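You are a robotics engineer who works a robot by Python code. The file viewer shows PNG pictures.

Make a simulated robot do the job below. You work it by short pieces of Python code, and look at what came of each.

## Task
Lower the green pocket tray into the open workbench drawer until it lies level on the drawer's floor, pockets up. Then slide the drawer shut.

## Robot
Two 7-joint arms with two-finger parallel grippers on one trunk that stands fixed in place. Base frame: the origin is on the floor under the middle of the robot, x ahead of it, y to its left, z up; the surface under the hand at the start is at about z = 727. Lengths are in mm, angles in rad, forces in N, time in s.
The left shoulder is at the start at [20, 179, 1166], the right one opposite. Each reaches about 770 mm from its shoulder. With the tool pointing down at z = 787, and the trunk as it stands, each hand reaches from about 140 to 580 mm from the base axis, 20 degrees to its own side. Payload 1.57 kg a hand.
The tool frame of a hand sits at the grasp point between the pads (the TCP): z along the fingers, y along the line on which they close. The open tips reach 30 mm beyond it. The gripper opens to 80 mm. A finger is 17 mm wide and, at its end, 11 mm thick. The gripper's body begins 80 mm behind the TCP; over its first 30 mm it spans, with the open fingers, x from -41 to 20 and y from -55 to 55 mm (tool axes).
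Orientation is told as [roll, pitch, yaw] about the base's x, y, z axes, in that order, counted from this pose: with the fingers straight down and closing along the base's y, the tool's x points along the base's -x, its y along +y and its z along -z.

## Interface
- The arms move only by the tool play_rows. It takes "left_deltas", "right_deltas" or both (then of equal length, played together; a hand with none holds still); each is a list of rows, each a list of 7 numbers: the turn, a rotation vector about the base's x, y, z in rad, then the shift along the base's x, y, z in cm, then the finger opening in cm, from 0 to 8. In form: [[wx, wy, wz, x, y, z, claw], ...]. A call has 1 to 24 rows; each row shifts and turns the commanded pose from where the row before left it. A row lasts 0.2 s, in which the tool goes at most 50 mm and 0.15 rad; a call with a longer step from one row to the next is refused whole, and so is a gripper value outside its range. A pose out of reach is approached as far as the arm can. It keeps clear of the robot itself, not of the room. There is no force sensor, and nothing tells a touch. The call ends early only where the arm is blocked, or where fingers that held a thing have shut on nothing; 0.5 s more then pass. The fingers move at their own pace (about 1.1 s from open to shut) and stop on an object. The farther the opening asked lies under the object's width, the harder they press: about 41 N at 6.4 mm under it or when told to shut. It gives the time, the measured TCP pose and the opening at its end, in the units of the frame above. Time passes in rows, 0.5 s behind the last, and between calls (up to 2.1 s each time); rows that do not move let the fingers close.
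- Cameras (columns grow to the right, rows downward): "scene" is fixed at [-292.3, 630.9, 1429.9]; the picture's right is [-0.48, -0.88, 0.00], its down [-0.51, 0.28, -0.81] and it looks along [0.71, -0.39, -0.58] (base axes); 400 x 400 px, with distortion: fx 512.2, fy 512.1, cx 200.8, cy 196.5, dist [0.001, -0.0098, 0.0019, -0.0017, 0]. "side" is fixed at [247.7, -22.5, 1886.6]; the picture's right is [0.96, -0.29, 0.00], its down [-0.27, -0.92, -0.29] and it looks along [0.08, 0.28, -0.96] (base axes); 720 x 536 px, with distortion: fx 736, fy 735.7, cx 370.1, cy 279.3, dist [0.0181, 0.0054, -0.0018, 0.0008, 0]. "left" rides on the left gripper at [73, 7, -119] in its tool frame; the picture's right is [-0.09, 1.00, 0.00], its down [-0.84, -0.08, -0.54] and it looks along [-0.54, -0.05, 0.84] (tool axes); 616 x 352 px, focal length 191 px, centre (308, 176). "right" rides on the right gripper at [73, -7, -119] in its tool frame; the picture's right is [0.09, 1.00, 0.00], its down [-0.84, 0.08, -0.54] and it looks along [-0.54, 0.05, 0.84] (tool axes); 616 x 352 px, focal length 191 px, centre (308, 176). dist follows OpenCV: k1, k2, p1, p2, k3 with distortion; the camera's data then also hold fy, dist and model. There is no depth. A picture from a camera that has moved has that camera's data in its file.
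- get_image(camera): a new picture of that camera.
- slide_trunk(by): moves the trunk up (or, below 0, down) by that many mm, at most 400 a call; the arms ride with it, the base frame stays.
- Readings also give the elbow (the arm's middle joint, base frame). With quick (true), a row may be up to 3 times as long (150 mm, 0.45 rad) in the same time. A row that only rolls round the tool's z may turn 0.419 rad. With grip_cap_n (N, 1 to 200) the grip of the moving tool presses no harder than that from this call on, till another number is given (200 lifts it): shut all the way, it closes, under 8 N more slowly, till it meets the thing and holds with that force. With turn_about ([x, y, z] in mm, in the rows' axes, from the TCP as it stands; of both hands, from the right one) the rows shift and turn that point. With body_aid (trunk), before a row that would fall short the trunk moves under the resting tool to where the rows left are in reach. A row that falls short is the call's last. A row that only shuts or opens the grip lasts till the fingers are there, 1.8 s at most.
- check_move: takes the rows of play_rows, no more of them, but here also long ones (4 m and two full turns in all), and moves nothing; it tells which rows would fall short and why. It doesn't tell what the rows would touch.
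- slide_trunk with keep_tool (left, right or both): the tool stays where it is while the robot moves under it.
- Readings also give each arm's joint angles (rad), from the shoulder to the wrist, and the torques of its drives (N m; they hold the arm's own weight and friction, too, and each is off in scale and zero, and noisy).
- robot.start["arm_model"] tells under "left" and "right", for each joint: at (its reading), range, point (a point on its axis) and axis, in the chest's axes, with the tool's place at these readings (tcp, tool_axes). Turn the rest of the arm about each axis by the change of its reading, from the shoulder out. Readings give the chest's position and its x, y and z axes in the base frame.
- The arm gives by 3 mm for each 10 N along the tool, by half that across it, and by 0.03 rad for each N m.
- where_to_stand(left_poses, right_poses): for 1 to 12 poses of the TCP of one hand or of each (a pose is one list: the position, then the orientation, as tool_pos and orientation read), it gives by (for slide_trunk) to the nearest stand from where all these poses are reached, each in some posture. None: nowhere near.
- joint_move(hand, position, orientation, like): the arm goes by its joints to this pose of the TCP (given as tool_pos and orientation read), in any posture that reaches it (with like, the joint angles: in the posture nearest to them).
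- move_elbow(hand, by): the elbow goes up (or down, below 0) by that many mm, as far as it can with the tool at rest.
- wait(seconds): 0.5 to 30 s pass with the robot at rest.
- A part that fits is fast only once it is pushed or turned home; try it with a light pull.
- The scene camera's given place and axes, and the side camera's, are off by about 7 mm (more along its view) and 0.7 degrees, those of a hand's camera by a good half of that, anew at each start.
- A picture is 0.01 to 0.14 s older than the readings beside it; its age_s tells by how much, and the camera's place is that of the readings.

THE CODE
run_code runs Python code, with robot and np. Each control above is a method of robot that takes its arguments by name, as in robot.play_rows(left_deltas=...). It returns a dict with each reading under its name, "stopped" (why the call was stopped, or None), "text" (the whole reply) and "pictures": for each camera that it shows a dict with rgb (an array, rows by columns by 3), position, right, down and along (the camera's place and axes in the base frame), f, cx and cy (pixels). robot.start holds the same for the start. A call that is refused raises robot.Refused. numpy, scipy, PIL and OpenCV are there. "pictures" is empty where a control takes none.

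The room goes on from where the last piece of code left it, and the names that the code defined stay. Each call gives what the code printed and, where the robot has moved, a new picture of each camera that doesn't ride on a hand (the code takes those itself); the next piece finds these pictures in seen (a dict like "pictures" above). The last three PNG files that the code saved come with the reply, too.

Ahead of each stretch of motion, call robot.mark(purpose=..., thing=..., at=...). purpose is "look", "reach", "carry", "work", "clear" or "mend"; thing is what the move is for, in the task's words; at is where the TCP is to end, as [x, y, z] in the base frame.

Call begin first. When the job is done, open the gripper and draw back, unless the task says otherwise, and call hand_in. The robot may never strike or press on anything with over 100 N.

Request:
begin()

```text
The code runs in /workdir/runs/start0.
t: 0.0
left_tool_pos: [363.5, 382.4, 1155.5]
left_orientation: [0.001, 0.0, 0.001]
left_grip_width: 80.2
left_joint angles: [-0.34, 2.143, 0.513, 1.511, 2.103, -1.7, 0.22]
left_joint torques: [8.39, 8.48, 5.06, -2.65, 0.02, -0.06, -0.05]
left_elbow: [101.5, 416.2, 1314.7]
right_tool_pos: [394.5, 66.2, 1137.8]
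right_orientation: [0.001, 0.0, 0.001]
right_grip_width: 80.2
right_joint angles: [1.984, 0.079, -1.511, 1.274, -1.196, 1.772, -1.895]
right_joint torques: [12.29, 2.31, 3.13, -1.03, -0.04, -0.13, 0.0]
right_elbow: [285.5, -171.3, 1286.1]
trunk travel left (down, up): [-219.0, 351.0]
chest position: [-0.7, -0.4, 1166.6]
chest axes: [[1.0, 0.0, 0.0], [0.0, 1.0, 0.0], [0.0, 0.0, 1.0]]
at 0 s; pictures: scene, side
```

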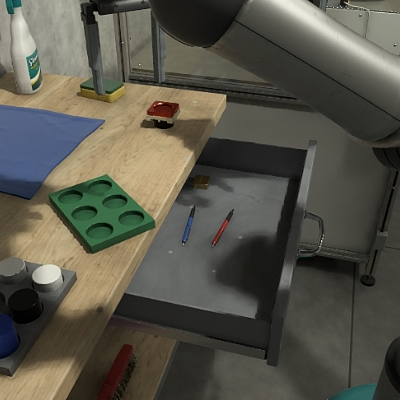

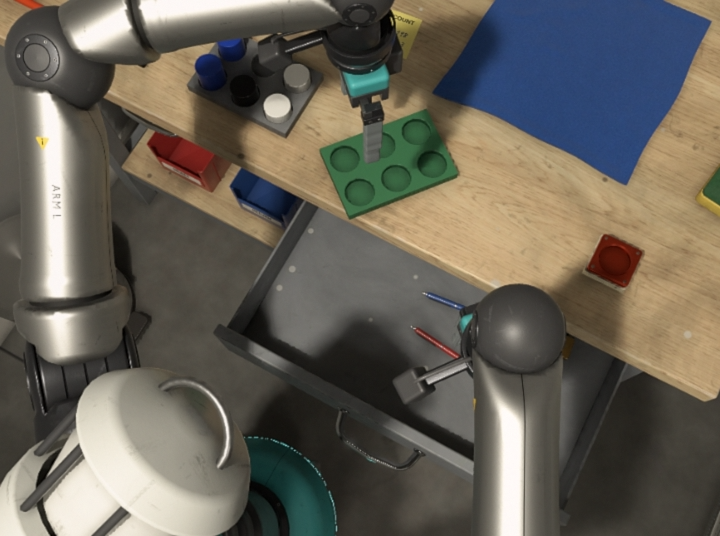

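```python
from PIL import Image
import cv2
print(robot.start.keys())
print(robot.start['text'])
print(robot.start['arm_model'])
P={}
for c in ['scene','side','left','right']:
    r=robot.get_image(camera=c)
    p=r['pictures'][c]; P[c]=p
    print(c,{k:v for k,v in p.items() if k!='rgb'})
    Image.fromarray(p['rgb']).save(f'{c}0.png')
def up(p,name,box=None,s=3):
    im=Image.fromarray(p['rgb'])
    if box: im=im.crop(box)
    im.resize((im.width*s,im.height*s),Image.BICUBIC).save(name)
up(P['scene'],'a.png',s=3)
up(P['left'],'b.png',s=2)
up(P['right'],'c.png',s=2)
```

```text
dict_keys(['stopped', 'text', 't', 'left_tool_pos', 'left_orientation', 'left_grip_width', 'left_joint angles', 'left_joint torques', 'left_elbow', 'right_tool_pos', 'right_orientation', 'right_grip_width', 'right_joint angles', 'right_joint torques', 'right_elbow', 'trunk travel left (down, up)', 'chest position', 'chest axes', 'pictures', 'arm_model'])
t: 0.0
left_tool_pos: [363.5, 382.4, 1155.5]
left_orientation: [0.001, 0.0, 0.001]
left_grip_width: 80.2
left_joint angles: [-0.34, 2.143, 0.513, 1.511, 2.103, -1.7, 0.22]
left_joint torques: [8.39, 8.48, 5.06, -2.65, 0.02, -0.06, -0.05]
left_elbow: [101.5, 416.2, 1314.7]
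right_tool_pos: [394.5, 66.2, 1137.8]
right_orientation: [0.001, 0.0, 0.001]
right_grip_width: 80.2
right_joint angles: [1.984, 0.079, -1.511, 1.274, -1.196, 1.772, -1.895]
right_joint torques: [12.29, 2.31, 3.13, -1.03, -0.04, -0.13, 0.0]
right_elbow: [285.5, -171.3, 1286.1]
trunk travel left (down, up): [-219.0, 351.0]
chest position: [-0.7, -0.4, 1166.6]
chest axes: [[1.0, 0.0, 0.0], [0.0, 1.0, 0.0], [0.0, 0.0, 1.0]]
{'left': {'at': [-0.33947, 2.14274, 0.51382, 1.51128, 2.10312, -1.70082, 0.22026], 'range': [[-1.15192, 2.96706], [-0.40143, 2.56563], [-2.56563, 2.56563], [0.03491, 2.51327], [-2.86234, 2.86234], [-2.00713, 2.00713], [-3.00197, 3.00197]], 'point': [[20.0, 113.2, 0.0], [20.0, 179.2, 0.0], [35.7, 252.7, 44.6], [99.6, 416.6, 151.4], [186.4, 422.2, 176.9], [363.3, 382.8, 200.6], [363.3, 382.8, 145.6]], 'axis': [[0.0, -1.0, 0.0], [0.9429, 0.0, -0.333], [-0.1802, -0.8409, -0.5103], [0.2196, 0.4713, -0.8542], [-0.9678, 0.2155, -0.1299], [-0.2173, -0.9761, -0.0003], [-0.0003, -0.0002, 1.0]], 'slides': [False, False, False, False, False, False, False], 'tcp': [363.3, 382.9, -9.4], 'tool_axes': [[-1.0, -0.0012, -0.0003], [-0.0012, 1.0, 0.0002], [0.0003, 0.0002, -1.0]]}, 'right': {'at': [1.98479, 0.07802, -1.5118, 1.27426, -1.19607, 1.77081, -1.89525], 'range': [[-1.15192, 2.96706], [-0.40143, 2.56563], [-2.56563, 2.56563], [0.03491, 2.51327], [-2.86234, 2.86234], [-2.00713, 2.00713], [-3.00197, 3.00197]], 'point': [[20.0, -113.2, 0.0], [20.0, -179.2, 0.0], [99.7, -186.0, 35.0], [287.1, -173.7, 119.2], [338.3, -104.2, 146.5], [395.4, 65.6, 182.8], [395.4, 65.6, 127.8]], 'axis': [[0.0, -1.0, 0.0], [0.4023, 0.0, -0.9155], [0.9127, -0.078, 0.4011], [-0.4058, -0.0587, 0.9121], [0.3122, 0.929, 0.1987], [-0.9479, 0.3186, 0.0001], [-0.0001, 0.0001, -1.0]], 'slides': [False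, False, False, False, False, False, False], 'tcp': [395.4, 65.6, -27.2], 'tool_axes': [[-1.0, -0.0003, 0.0001], [-0.0003, 1.0, 0.0001], [-0.0001, 0.0001, -1.0]]}}
scene {'position': array([-292.3,  630.9, 1429.9]), 'right': array([-0.48  , -0.8773,  0.    ]), 'down': array([-0.5102,  0.2791, -0.8135]), 'along': array([ 0.7137, -0.3904, -0.5816]), 'f': 512.2, 'cx': 200.8, 'cy': 196.5, 'fy': 512.1, 'dist': array([ 0.001 , -0.0098,  0.0019, -0.0017,  0.    ]), 'model': 'radial', 'age_s': 0.065}
side {'position': array([ 247.7,  -22.5, 1886.6]), 'right': array([ 0.9581, -0.2863,  0.    ]), 'down': array([-0.2741, -0.9171, -0.2896]), 'along': array([ 0.0829,  0.2775, -0.9571]), 'f': 736.0, 'cx': 370.1, 'cy': 279.3, 'fy': 735.7, 'dist': array([ 0.0181,  0.0054, -0.0018,  0.0008,  0.    ]), 'model': 'radial', 'age_s': 0.064}
left {'position': array([ 289.1,  388.4, 1275.1]), 'right': array([9.060e-02, 9.959e-01, 8.000e-04]), 'down': array([ 0.8371, -0.0766,  0.5417]), 'along': array([ 0.5394, -0.0485, -0.8406]), 'f': 190.7, 'cx': 308.0, 'cy': 176.0, 'age_s': 0.03}
right {'position': array([ 321.6,   60. , 1258.6]), 'right': array([-9.210e-02,  9.957e-01,  8.000e-04]), 'down': array([0.8372, 0.0769, 0.5414]), 'along': array([ 0.5391,  0.0506, -0.8407]), 'f': 190.7, 'cx': 308.0, 'cy': 176.0, 'age_s': 0.048}
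at 0 s; pictures: a.png, b.png, c.png
```

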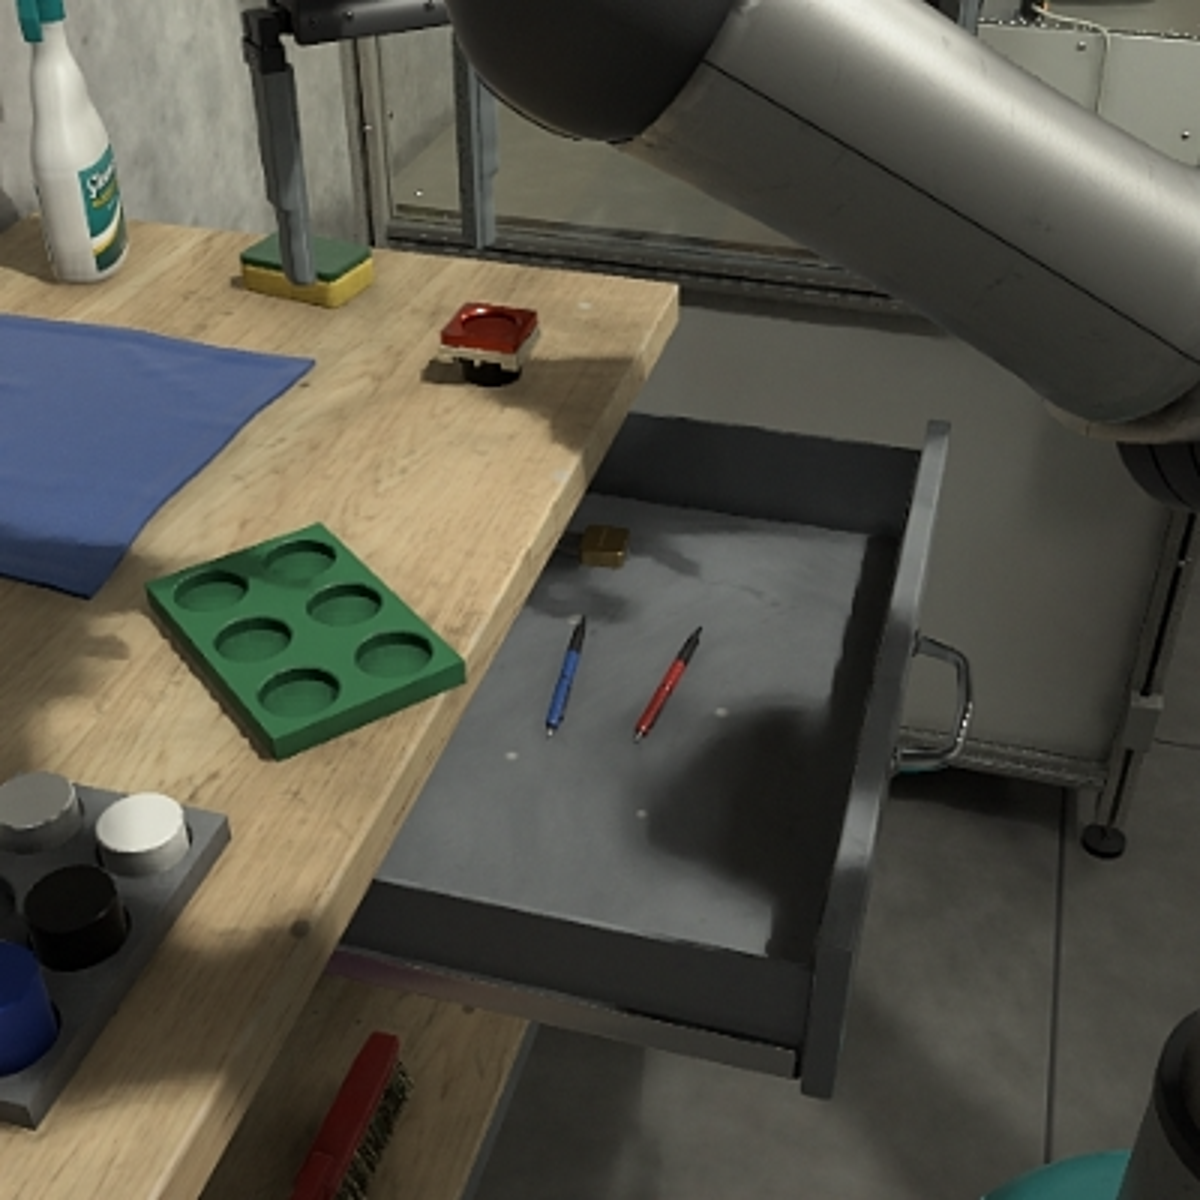

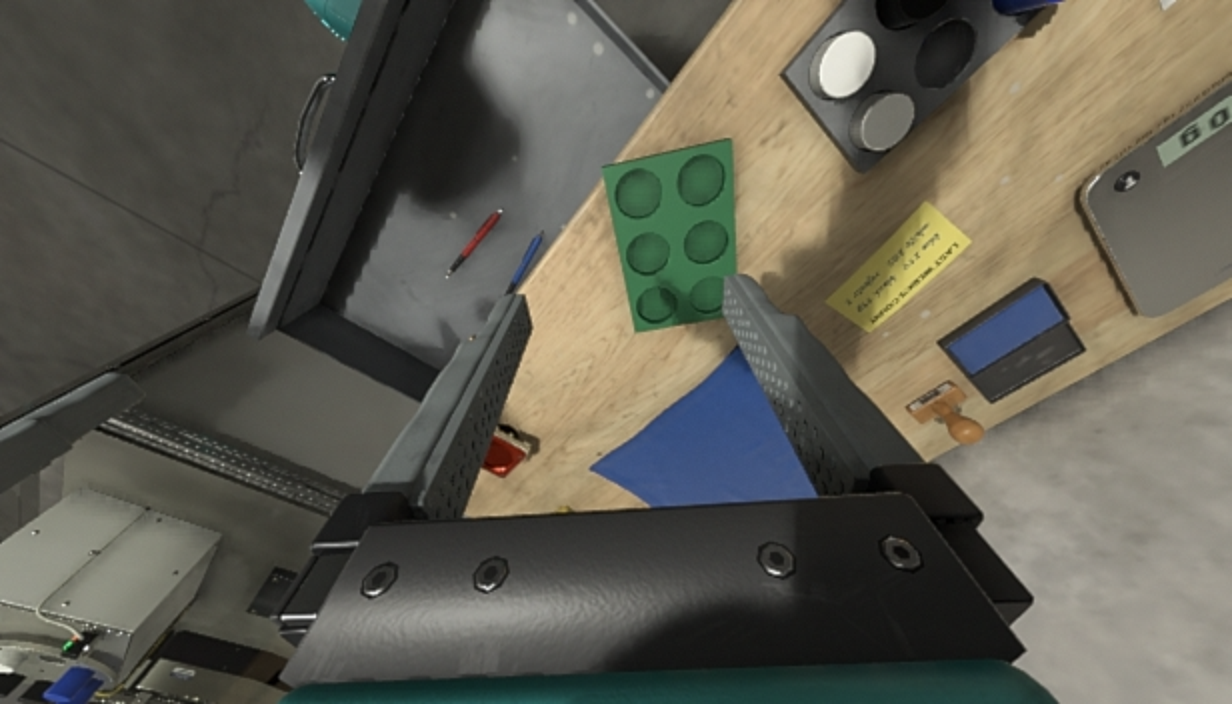

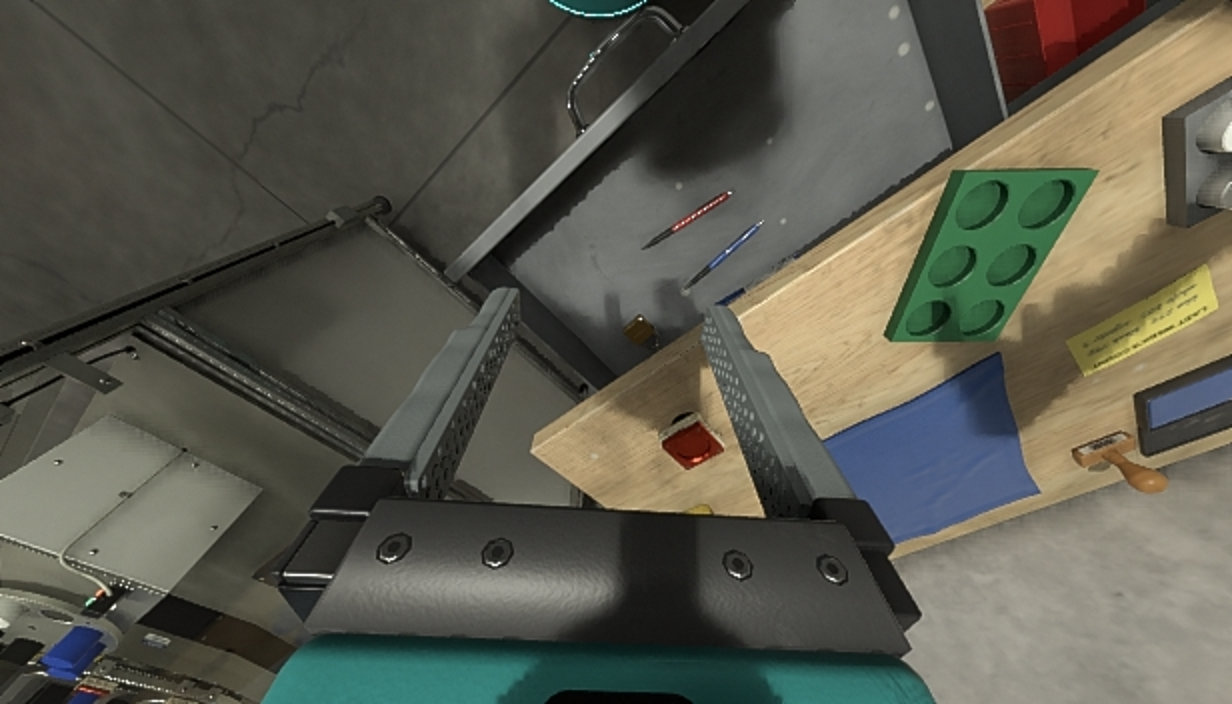

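```python
from PIL import ImageDraw
def upg(p,name,box,s=6,step=10,gam=1.0):
    a=p['rgb']
    if gam!=1: a=(255*(a/255.)**gam).astype(np.uint8)
    im=Image.fromarray(a).crop(box)
    im=im.resize((im.width*s,im.height*s),Image.BICUBIC)
    d=ImageDraw.Draw(im)
    for x in range((box[0]//step+1)*step,box[2],step):
        X=(x-box[0]+0.5)*s
        d.line([(X,0),(X,8)],fill=(255,255,0)); d.text((X+2,8),str(x),fill=(255,255,0))
        for y in range((box[1]//step+1)*step,box[3],step):
            Y=(y-box[1]+0.5)*s
            d.point([(X,Y),(X+1,Y),(X-1,Y),(X,Y+1),(X,Y-1)],fill=(255,0,255))
    for y in range((box[1]//step+1)*step,box[3],step):
        Y=(y-box[1]+0.5)*s
        d.line([(0,Y),(8,Y)],fill=(255,255,0)); d.text((10,Y-5),str(y),fill=(255,255,0))
    im.save(name)
upg(P['scene'],'a.png',(40,160,170,265),9)
upg(P['side'],'b.png',(310,100,470,230),7)
upg(P['left'],'c.png',(285,55,385,180),9)
```

```text
at 0 s; pictures: a.png, b.png, c.png
```

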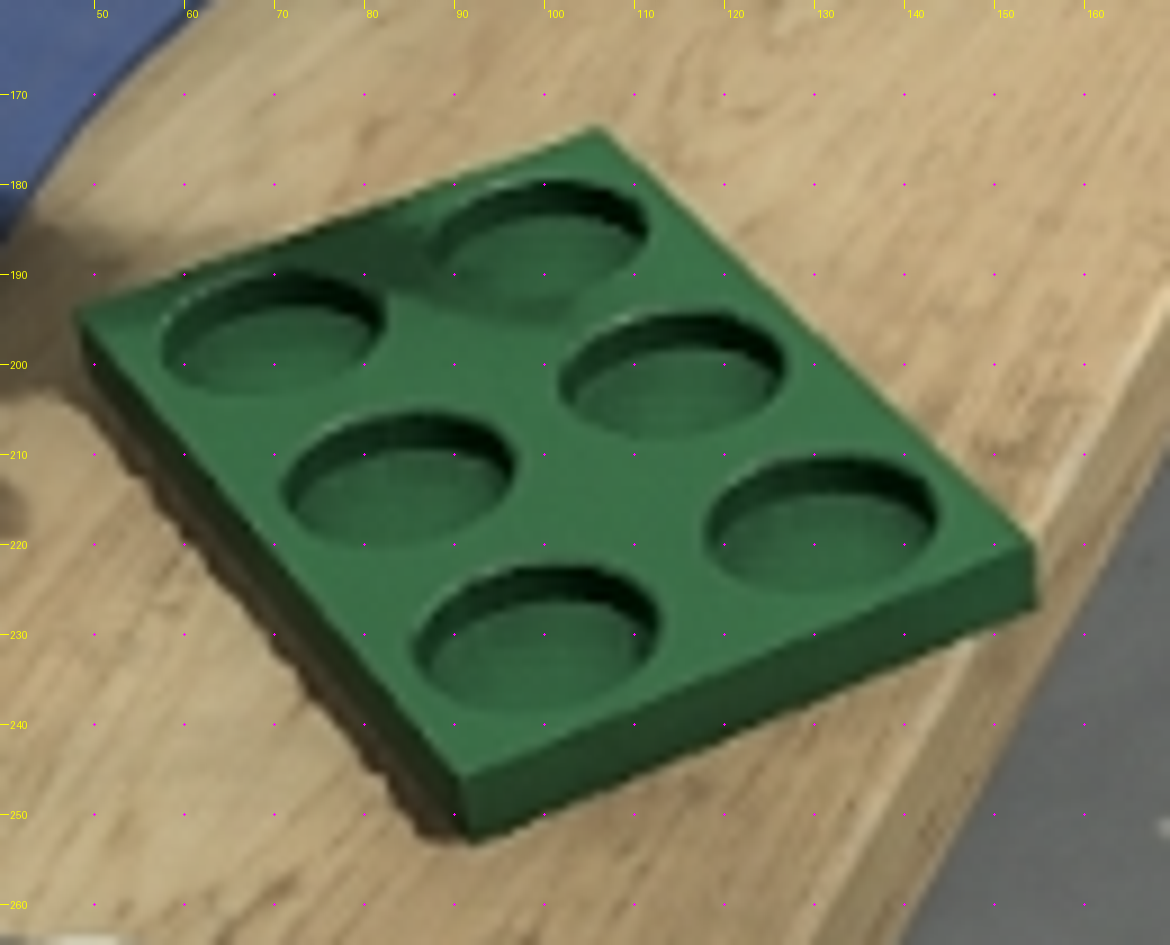

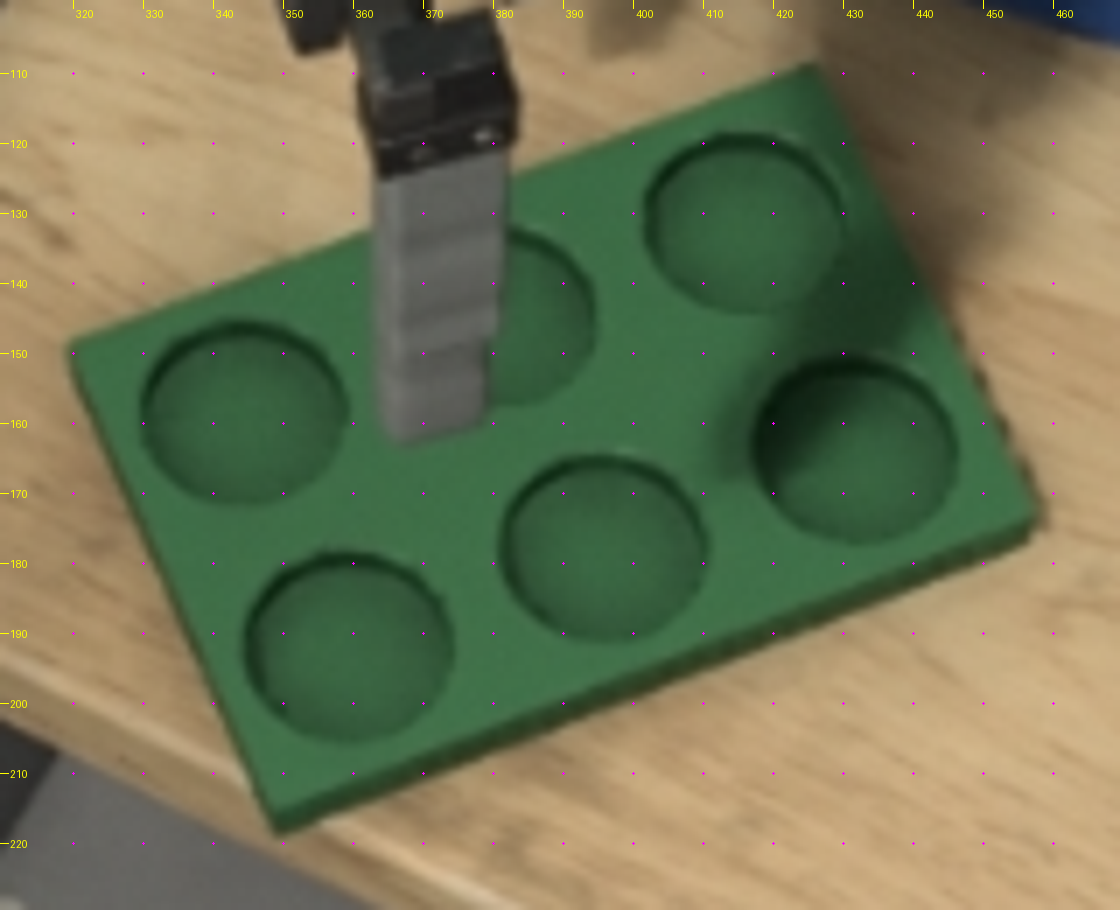

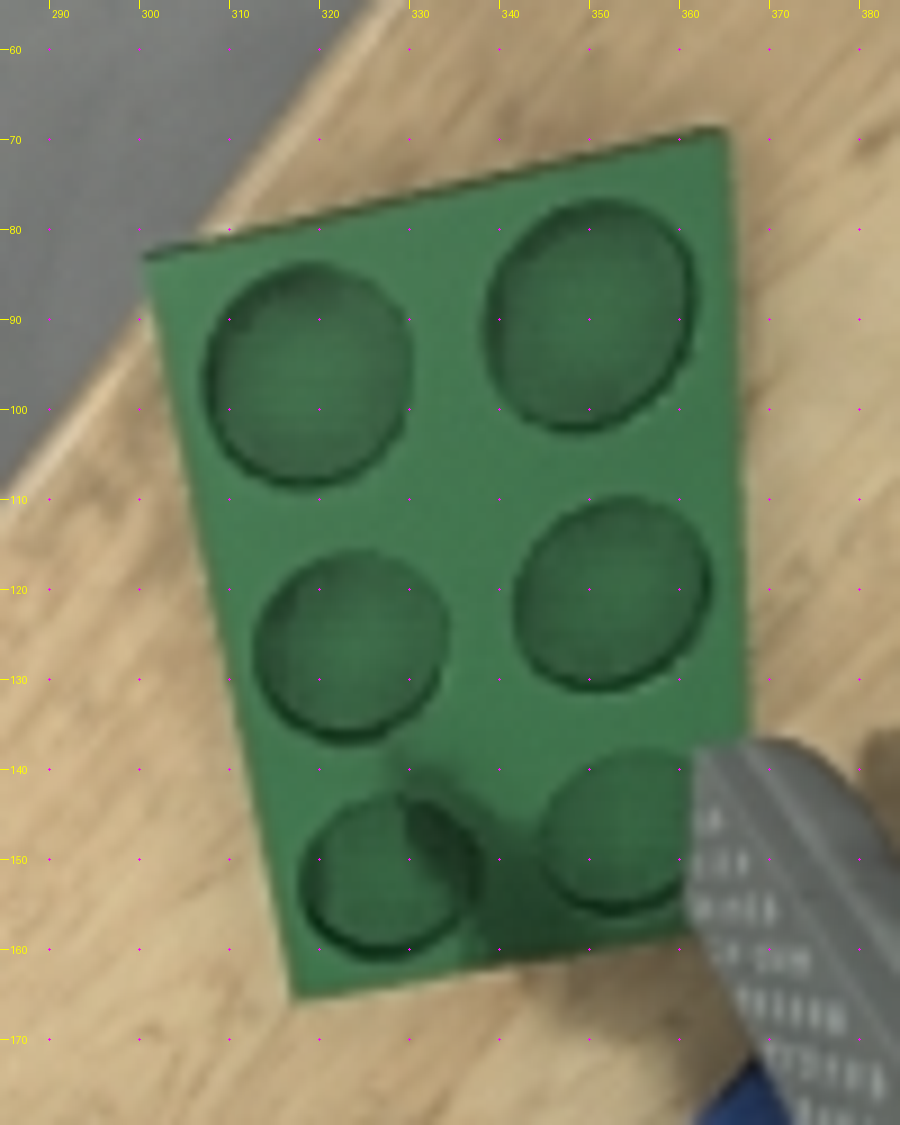

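```python
upg(P['right'],'a.png',(430,65,565,185),8)
upg(P['side'],'b.png',(200,180,480,480),4,step=20,gam=0.6)
upg(P['scene'],'c.png',(100,120,340,380),5,gam=0.6)
```

```text
at 0 s; pictures: a.png, b.png, c.png
```

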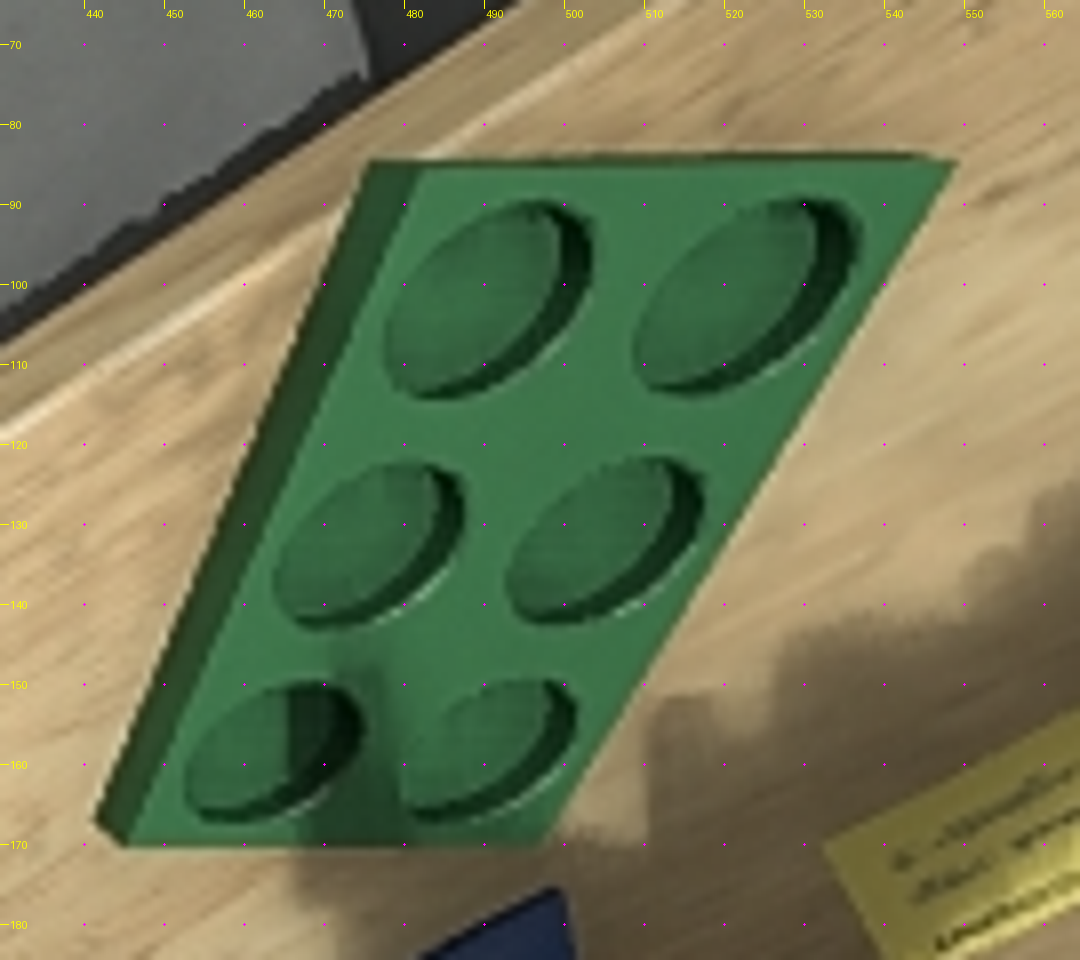

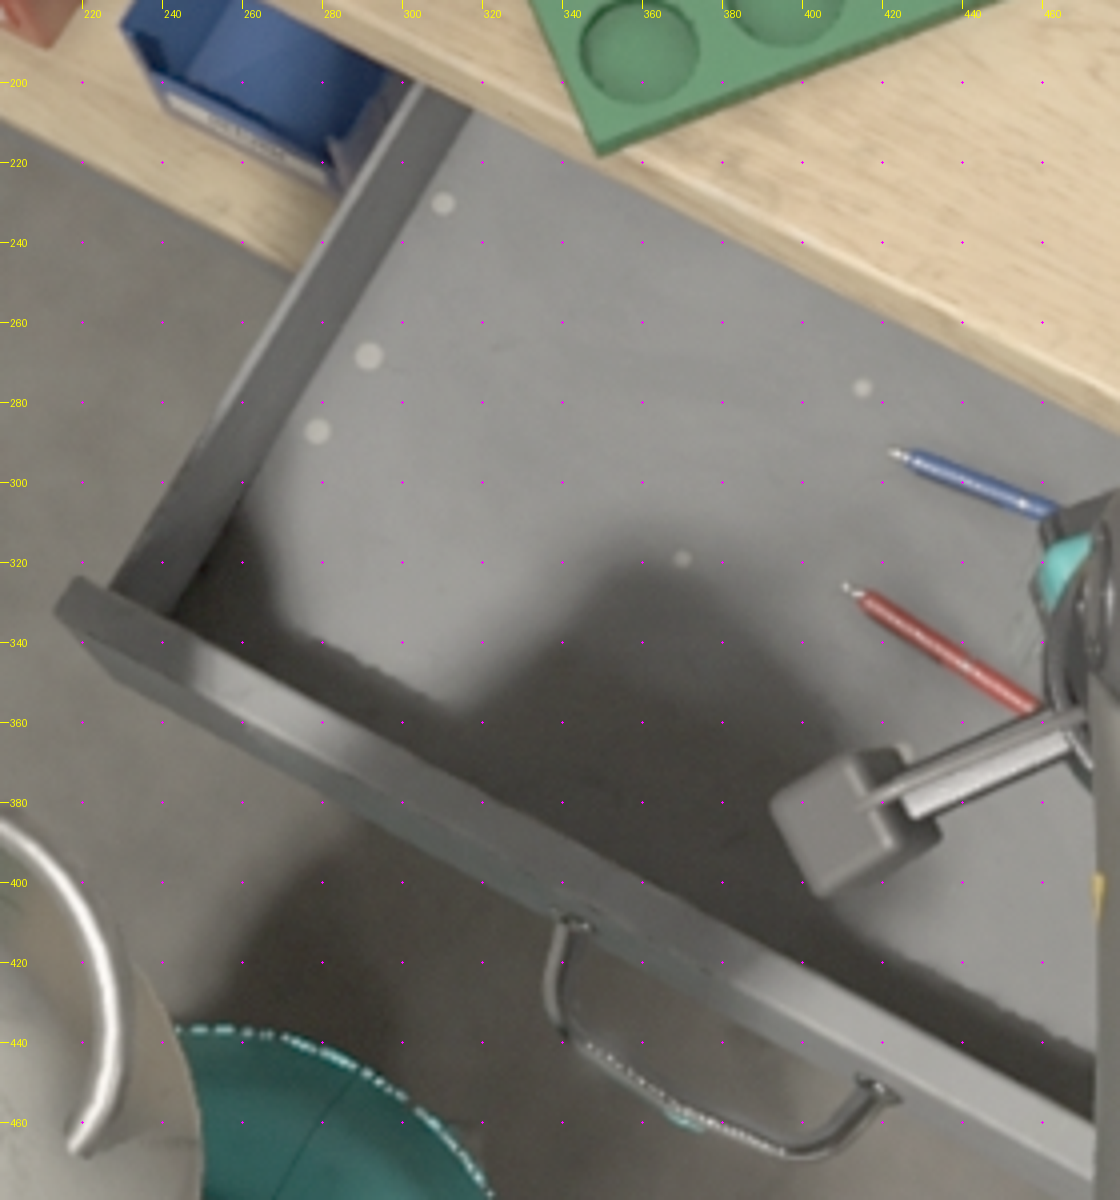

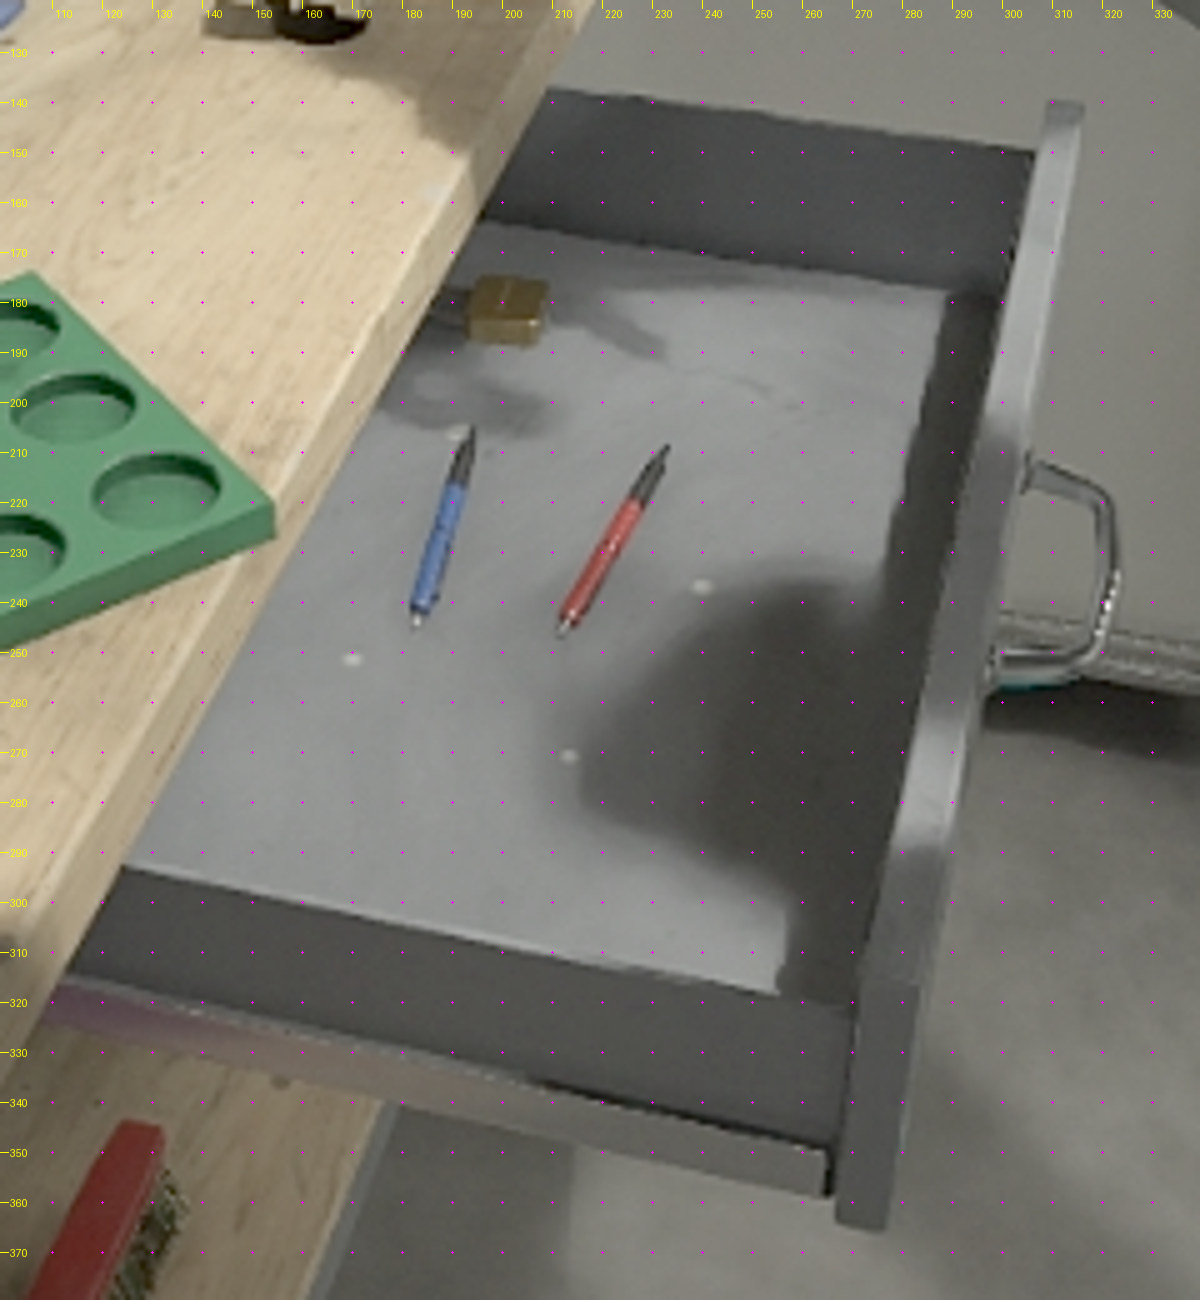

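```python
upg(P['right'],'a.png',(210,0,520,240),4,gam=0.6,step=20)
upg(P['left'],'b.png',(110,0,350,220),5,gam=0.6)
upg(P['side'],'c.png',(440,250,720,536),4,step=20,gam=0.6)
```

```text
at 0 s; pictures: a.png, b.png, c.png
```

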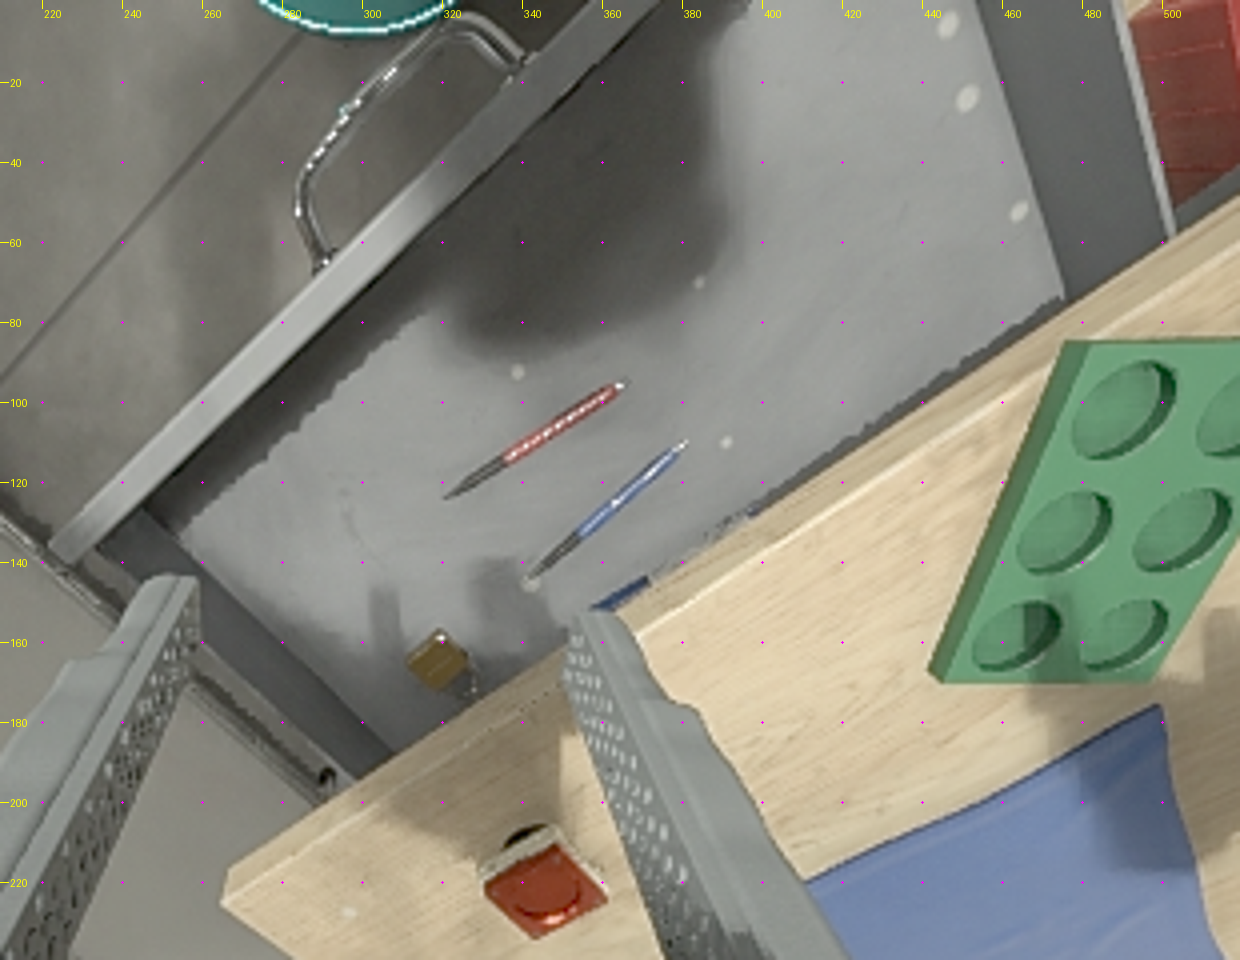

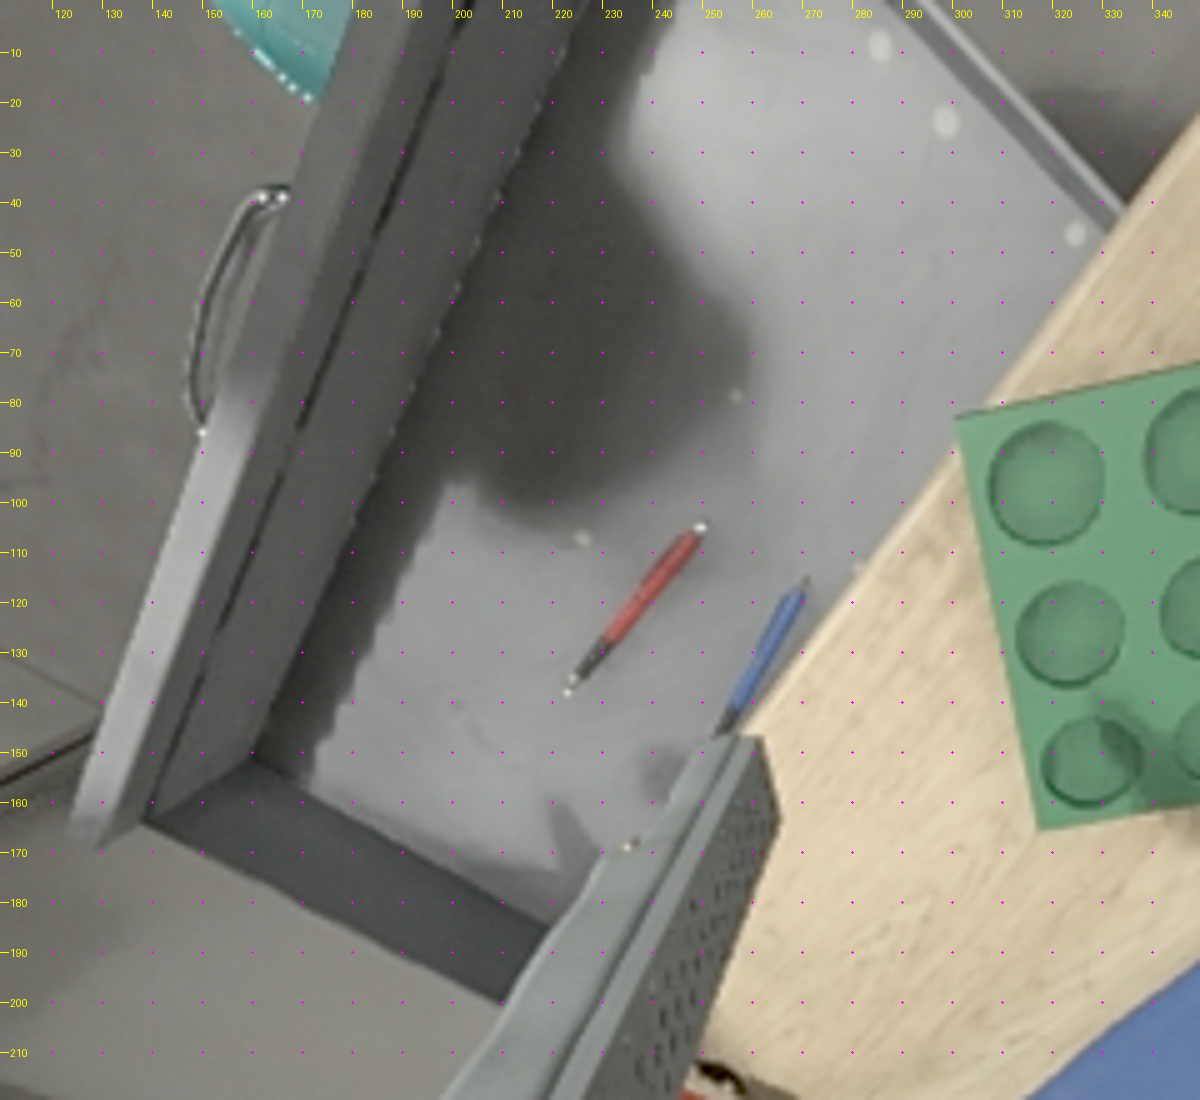

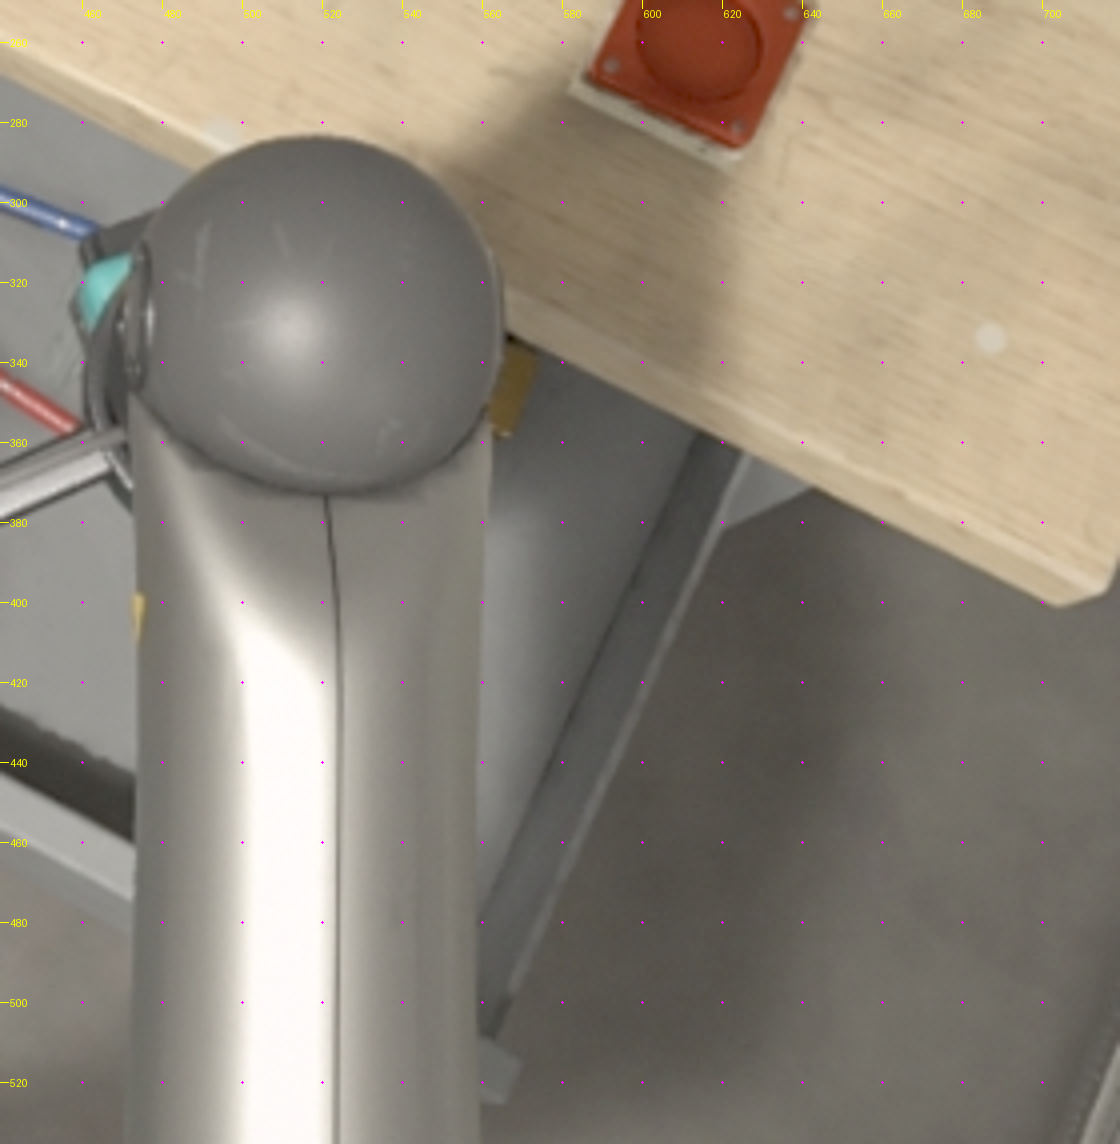

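```python
from scipy.optimize import least_squares
from scipy.spatial.transform import Rotation as Rot
np.set_printoptions(precision=1,suppress=True,linewidth=150)
def cam(p,d=None):
    R=np.array([p['right'],p['down'],p['along']],float).T
    u,s,vt=np.linalg.svd(R); R=u@vt
    t=np.array(p['position'],float)
    if d is not None:
        t=t+R@d[:3]; R=R@Rot.from_rotvec(d[3:]).as_matrix()
    K=np.array([[p['f'],0,p['cx']],[0,p.get('fy',p['f']),p['cy']],[0,0,1.]])
    return dict(R=R,t=t,K=K,dist=np.array(p.get('dist',np.zeros(5)),float))
def proj(c,X):
    X=np.atleast_2d(X); Y=(X-c['t'])@c['R']
    x=Y[:,0]/Y[:,2]; y=Y[:,1]/Y[:,2]; k1,k2,p1,p2,k3=c['dist']; r2=x*x+y*y
    f=1+k1*r2+k2*r2*r2
    xd=x*f+2*p1*x*y+p2*(r2+2*x*x); yd=y*f+p1*(r2+2*y*y)+2*p2*x*y
    return np.c_[c['K'][0,0]*xd+c['K'][0,2],c['K'][1,1]*yd+c['K'][1,2]]
def ray(c,uv):
    n=cv2.undistortPoints(np.array([[uv]],float),c['K'],c['dist'])[0,0]
    d=c['R']@np.array([n[0],n[1],1]); return d/np.linalg.norm(d)
def onz(c,uv,z):
    d=ray(c,uv); return c['t']+d*(z-c['t'][2])/d[2]
def tri(cs,uvs):
    A=np.zeros((3,3)); b=np.zeros(3)
    for c,uv in zip(cs,uvs):
        d=ray(c,uv); M=np.eye(3)-np.outer(d,d); A+=M; b+=M@c['t']
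    return np.linalg.solve(A,b)
obs={
'A':dict(scene=(154.3,219.7),side=(349.1,215.5),left=(300.3,83.4),right=(482.0,85.5)),
'B':dict(scene=(90.9,245.9),side=(318.9,149.1),left=(365.5,69.1),right=(549.5,84.6)),
'C':dict(scene=(47.8,194.3),side=(426.1,108.2),right=(497.1,170.5)),
'D':dict(scene=(105.9,173.3),side=(457.9,172.9),left=(317.2,165.7),right=(445.3,170.4)),
'Ab':dict(scene=(154.7,226.9),side=(349.4,218.6),right=(475.8,84.5)),
'Db':dict(side=(456.6,176.6),right=(441.4,167.3)),
's1':dict(side=(310.3,230.3),right=(464.3,52.3),left=(324.5,46.3)),
's2':dict(side=(291.8,268.5),right=(451.3,24),left=(298.5,23.9)),
's3':dict(side=(278.8,287.3),right=(446.5,5.8),left=(285.5,8.7)),
's4':dict(side=(415,276.3),right=(391,110),scene=(169.9,251.3)),
's5':dict(side=(370,319.3),right=(384.3,70.3),scene=(213.3,270.7),left=(256.9,78.7)),
's6':dict(right=(338.8,92.5),scene=(239.9,236.7),left=(226.1,107.1)),
'bc':dict(scene=(225.5,94.5),side=(716.3,397),right=(264.8,225.3)),
'bs':dict(side=(687,334),right=(296.8,227.5),scene=(194.5,101.2)),
'fRi':dict(scene=(308.9,139.5),side=(569.8,516),right=(226.5,141.3),left=(129.1,169.1)),
'fRo':dict(scene=(316.3,140.1),side=(565.3,525.5),right=(221.5,135.8),left=(123.1,166.5)),
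'fLi':dict(scene=(271.5,316.5),side=(218.8,323.3)),
'fLo':dict(scene=(282.9,317.5),side=(213,332)),
'redtip':dict(scene=(211,246.5),side=(410,325.5),right=(365.5,94.8),left=(250.3,104)),
'bluetip':dict(scene=(182.6,245),side=(421.5,292.3),right=(381,109.5),left=(271,115)),
}
names=['scene','side','left','right']
C0={n:cam(P[n]) for n in names}
keys=list(obs)
X0=np.array([tri([C0[n] for n in obs[k]],list(obs[k].values())) for k in keys])
def res(v,off):
    cs={n:cam(P[n],v[6*i:6*i+6]) for i,n in enumerate(names)}
    X=v[24:].reshape(-1,3); r=[]
    for k,x in zip(keys,X):
        for n,uv in obs[k].items(): r+=list((proj(cs[n],x)[0]-np.array(uv)-off)/0.5)
    for i,n in enumerate(names):
        s=1 if i<2 else 0.55
        r+=list(v[6*i:6*i+3]/(np.array([4,4,6])*s))+list(v[6*i+3:6*i+6]/(0.007*s))
    return np.array(r)
for off in (0.5,0):
    sol=least_squares(res,np.r_[np.zeros(24),X0.ravel()],args=(off,),loss='soft_l1',x_scale='jac')
    print(off,sol.cost); print(sol.x[:24].reshape(4,6)*[1,1,1,1e3,1e3,1e3])
    XX=dict(zip(keys,sol.x[24:].reshape(-1,3)))
    for k,x0 in zip(keys,X0): print(k,x0,XX[k])
DD={n:sol.x[6*i:6*i+6] for i,n in enumerate(names)}
CC={n:cam(P[n],DD[n]) for n in names}
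for a,b in ['AB','BC','CD','DA']: print(a,b,np.linalg.norm(XX[a]-XX[b]))
```

```text
0.5 14.433869599371787
[[-2.5  1.5  0.9  0.1  8.   3.1]
 [ 1.5 -0.6 -3.8  4.3  2.3 -5.3]
 [-1.3  1.1  2.5  0.3  0.8 -0.6]
 [ 1.  -1.8 -3.5  0.6  1.6 -2. ]]
A [337.1 369.9 893.3] [337.1 369.8 895. ]
B [324.2 485.6 893.6] [324.  485.  895.8]
C [499.9 506.  891.7] [498.  505.3 894.8]
D [510.8 390.  892.7] [510.1 389.7 895.3]
Ab [338.6 370.2 878. ] [337.4 370.3 879.9]
Db [505.5 380.8 887.5] [510.7 390.8 879.3]
s1 [280.4 430.  716.7] [282.1 428.8 726.3]
s2 [232.6 372.8 716.9] [235.  372.  726.4]
s3 [203.7 347.4 716.6] [206.4 346.8 725.6]
s4 [428.4 301.5 722.7] [427.6 301.8 724.6]
s5 [335.2 252.4 724.3] [335.6 252.6 724.7]
s6 [398.9 151.3 724.9] [397.3 150.8 724.4]
bc [746.5 -21.2 874.6] [749.2 -22.1 873.4]
bs [743.7  71.  877.2] [745.   70.7 877.2]
fRi [ 509.2 -111.6  836.4] [ 511.6 -114.9  832.1]
fRo [ 497.8 -121.7  837.3] [ 500.8 -124.8  832.9]
fLi [110.4 284.4 835.6] [111.7 283.9 832.5]
fLo [ 99.2 272.7 838.5] [100.5 272.3 835.2]
redtip [394.4 221.7 728.6] [394.6 222.8 729.5]
bluetip [428.3 271.4 727.4] [428.9 271.8 728.3]
0 15.152867933119381
[[-2.3  1.5  0.9 -1.6 10.   2.8]
 [ 1.4 -0.5 -3.9  2.5  2.7 -4.6]
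 [-1.4  1.2  2.6 -0.   1.2 -0.6]
 [ 1.  -1.8 -3.4  0.5  1.6 -2. ]]
A [337.1 369.9 893.3] [336.5 368.9 894.2]
B [324.2 485.6 893.6] [323.5 484.2 895.1]
C [499.9 506.  891.7] [497.4 504.3 893.9]
D [510.8 390.  892.7] [509.5 388.8 894.4]
Ab [338.6 370.2 878. ] [336.8 369.4 879.2]
Db [505.5 380.8 887.5] [510.1 389.8 878.3]
s1 [280.4 430.  716.7] [281.4 427.9 725.2]
s2 [232.6 372.8 716.9] [234.2 371.1 725.3]
s3 [203.7 347.4 716.6] [205.6 345.9 724.6]
s4 [428.4 301.5 722.7] [426.9 300.7 723.5]
s5 [335.2 252.4 724.3] [334.8 251.6 723.7]
s6 [398.9 151.3 724.9] [396.5 149.6 723.4]
bc [746.5 -21.2 874.6] [748.9 -23.6 872.1]
bs [743.7  71.  877.2] [744.6  69.3 875.9]
fRi [ 509.2 -111.6  836.4] [ 510.9 -116.3  831.1]
fRo [ 497.8 -121.7  837.3] [ 500.1 -126.2  831.9]
fLi [110.4 284.4 835.6] [110.9 283.1 831.9]
fLo [ 99.2 272.7 838.5] [ 99.7 271.4 834.6]
redtip [394.4 221.7 728.6] [393.8 221.7 728.5]
bluetip [428.3 271.4 727.4] [428.1 270.7 727.3]
A B 116.00475933744852
B C 175.11460718735395
C D 116.20974425971639
D A 174.21917890420258
at 0 s; pictures: none, as the robot has not moved
```

```python
def ortho(p,c,org,e1,e2,r1,r2,s,name=None,gam=1.0,step=20):
    a=np.arange(r1[0],r1[1],1/s); b=np.arange(r2[1],r2[0],-1/s)
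    A,B=np.meshgrid(a,b)
    X=org+A.reshape(-1,1)*e1+B.reshape(-1,1)*e2
    uv=proj(c,X).reshape(len(b),len(a),2).astype(np.float32)
    im=cv2.remap(p['rgb'],uv[...,0],uv[...,1],cv2.INTER_CUBIC)
    im=Image.fromarray((255*(im/255.)**gam).astype(np.uint8)); d=ImageDraw.Draw(im)
    for x in range(int(np.ceil(r1[0]/step))*step,int(r1[1]),step):
        d.text(((x-r1[0])*s,0),str(x),fill=(255,255,0))
        for y in range(int(np.ceil(r2[0]/step))*step,int(r2[1]),step):
            X,Y=(x-r1[0])*s,(r2[1]-y)*s
            d.point([(X,Y),(X+1,Y),(X-1,Y),(X,Y+1),(X,Y-1)],fill=(255,0,255))
    for y in range(int(np.ceil(r2[0]/step))*step,int(r2[1]),step): d.text((0,(r2[1]-y)*s-5),str(y),fill=(255,255,0))
    if name: im.save(name)
    return im
def grid(ims,n,name):
    w,h=ims[0].size; G=Image.new('RGB',(w*n,h*((len(ims)+n-1)//n)))
    for i,m in enumerate(ims): G.paste(m,((i%n)*w,(i//n)*h))
    G.save(name)
tc=np.mean([XX[k] for k in 'ABCD'],0)
e1=(XX['D']-XX['A']+XX['C']-XX['B']); e1[2]=0; e1/=np.linalg.norm(e1); e2=np.cross([0,0,1],e1)
print(tc,np.degrees(np.arctan2(e1[1],e1[0])))
grid([ortho(P[n],CC[n],tc,e1,e2,(-100,100),(-70,70),3.5,step=10) for n in names],2,'a.png')
U=XX['fRi']-XX['fLi']+XX['fRo']-XX['fLo']; U[2]=0; U/=np.linalg.norm(U); V=np.cross([0,0,1],U); Z=np.array([0,0,1.])
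print(np.degrees(np.arctan2(V[1],V[0])))
grid([ortho(P[n],CC[n],Z*724.3,U,V,(-160,480),(200,620),1.1,gam=.6,step=40) for n in names],2,'b.png')
grid([ortho(P[n],CC[n],Z*878,U,V,(-160,560),(400,700),1,gam=.6,step=40) for n in names],2,'c.png')
uv=lambda X:np.array([X@U,X@V,X[2]])
for k in keys: print(k,uv(XX[k]))
```

```text
[416.7 436.6 894.4] 6.560497605207414
45.12046056368379
A [-21.9 498.8 894.2]
B [-112.5  571.3  895.1]
C [ -3.4 708.3 893.9]
D [ 86.7 635.  894.4]
Ab [-22.  499.4 879.2]
Db [ 86.4 636.1 878.3]
s1 [-102.6  501.7  725.2]
s2 [-95.9 428.2 725.3]
s3 [-98.4 390.2 724.6]
s4 [ 90.3 514.3 723.5]
s5 [ 59.7 414.5 723.7]
s6 [175.4 385.7 723.4]
bc [547.4 511.7 872.1]
bs [478.7 574.5 875.9]
fRi [444.  278.1 831.1]
fRo [443.4 263.4 831.9]
fLi [-121.2  278.9  831.9]
fLo [-120.9  262.7  834.6]
redtip [122.7 435.  728.5]
bluetip [112.3 493.9 727.3]
at 0 s; pictures: a.png, b.png, c.png
```

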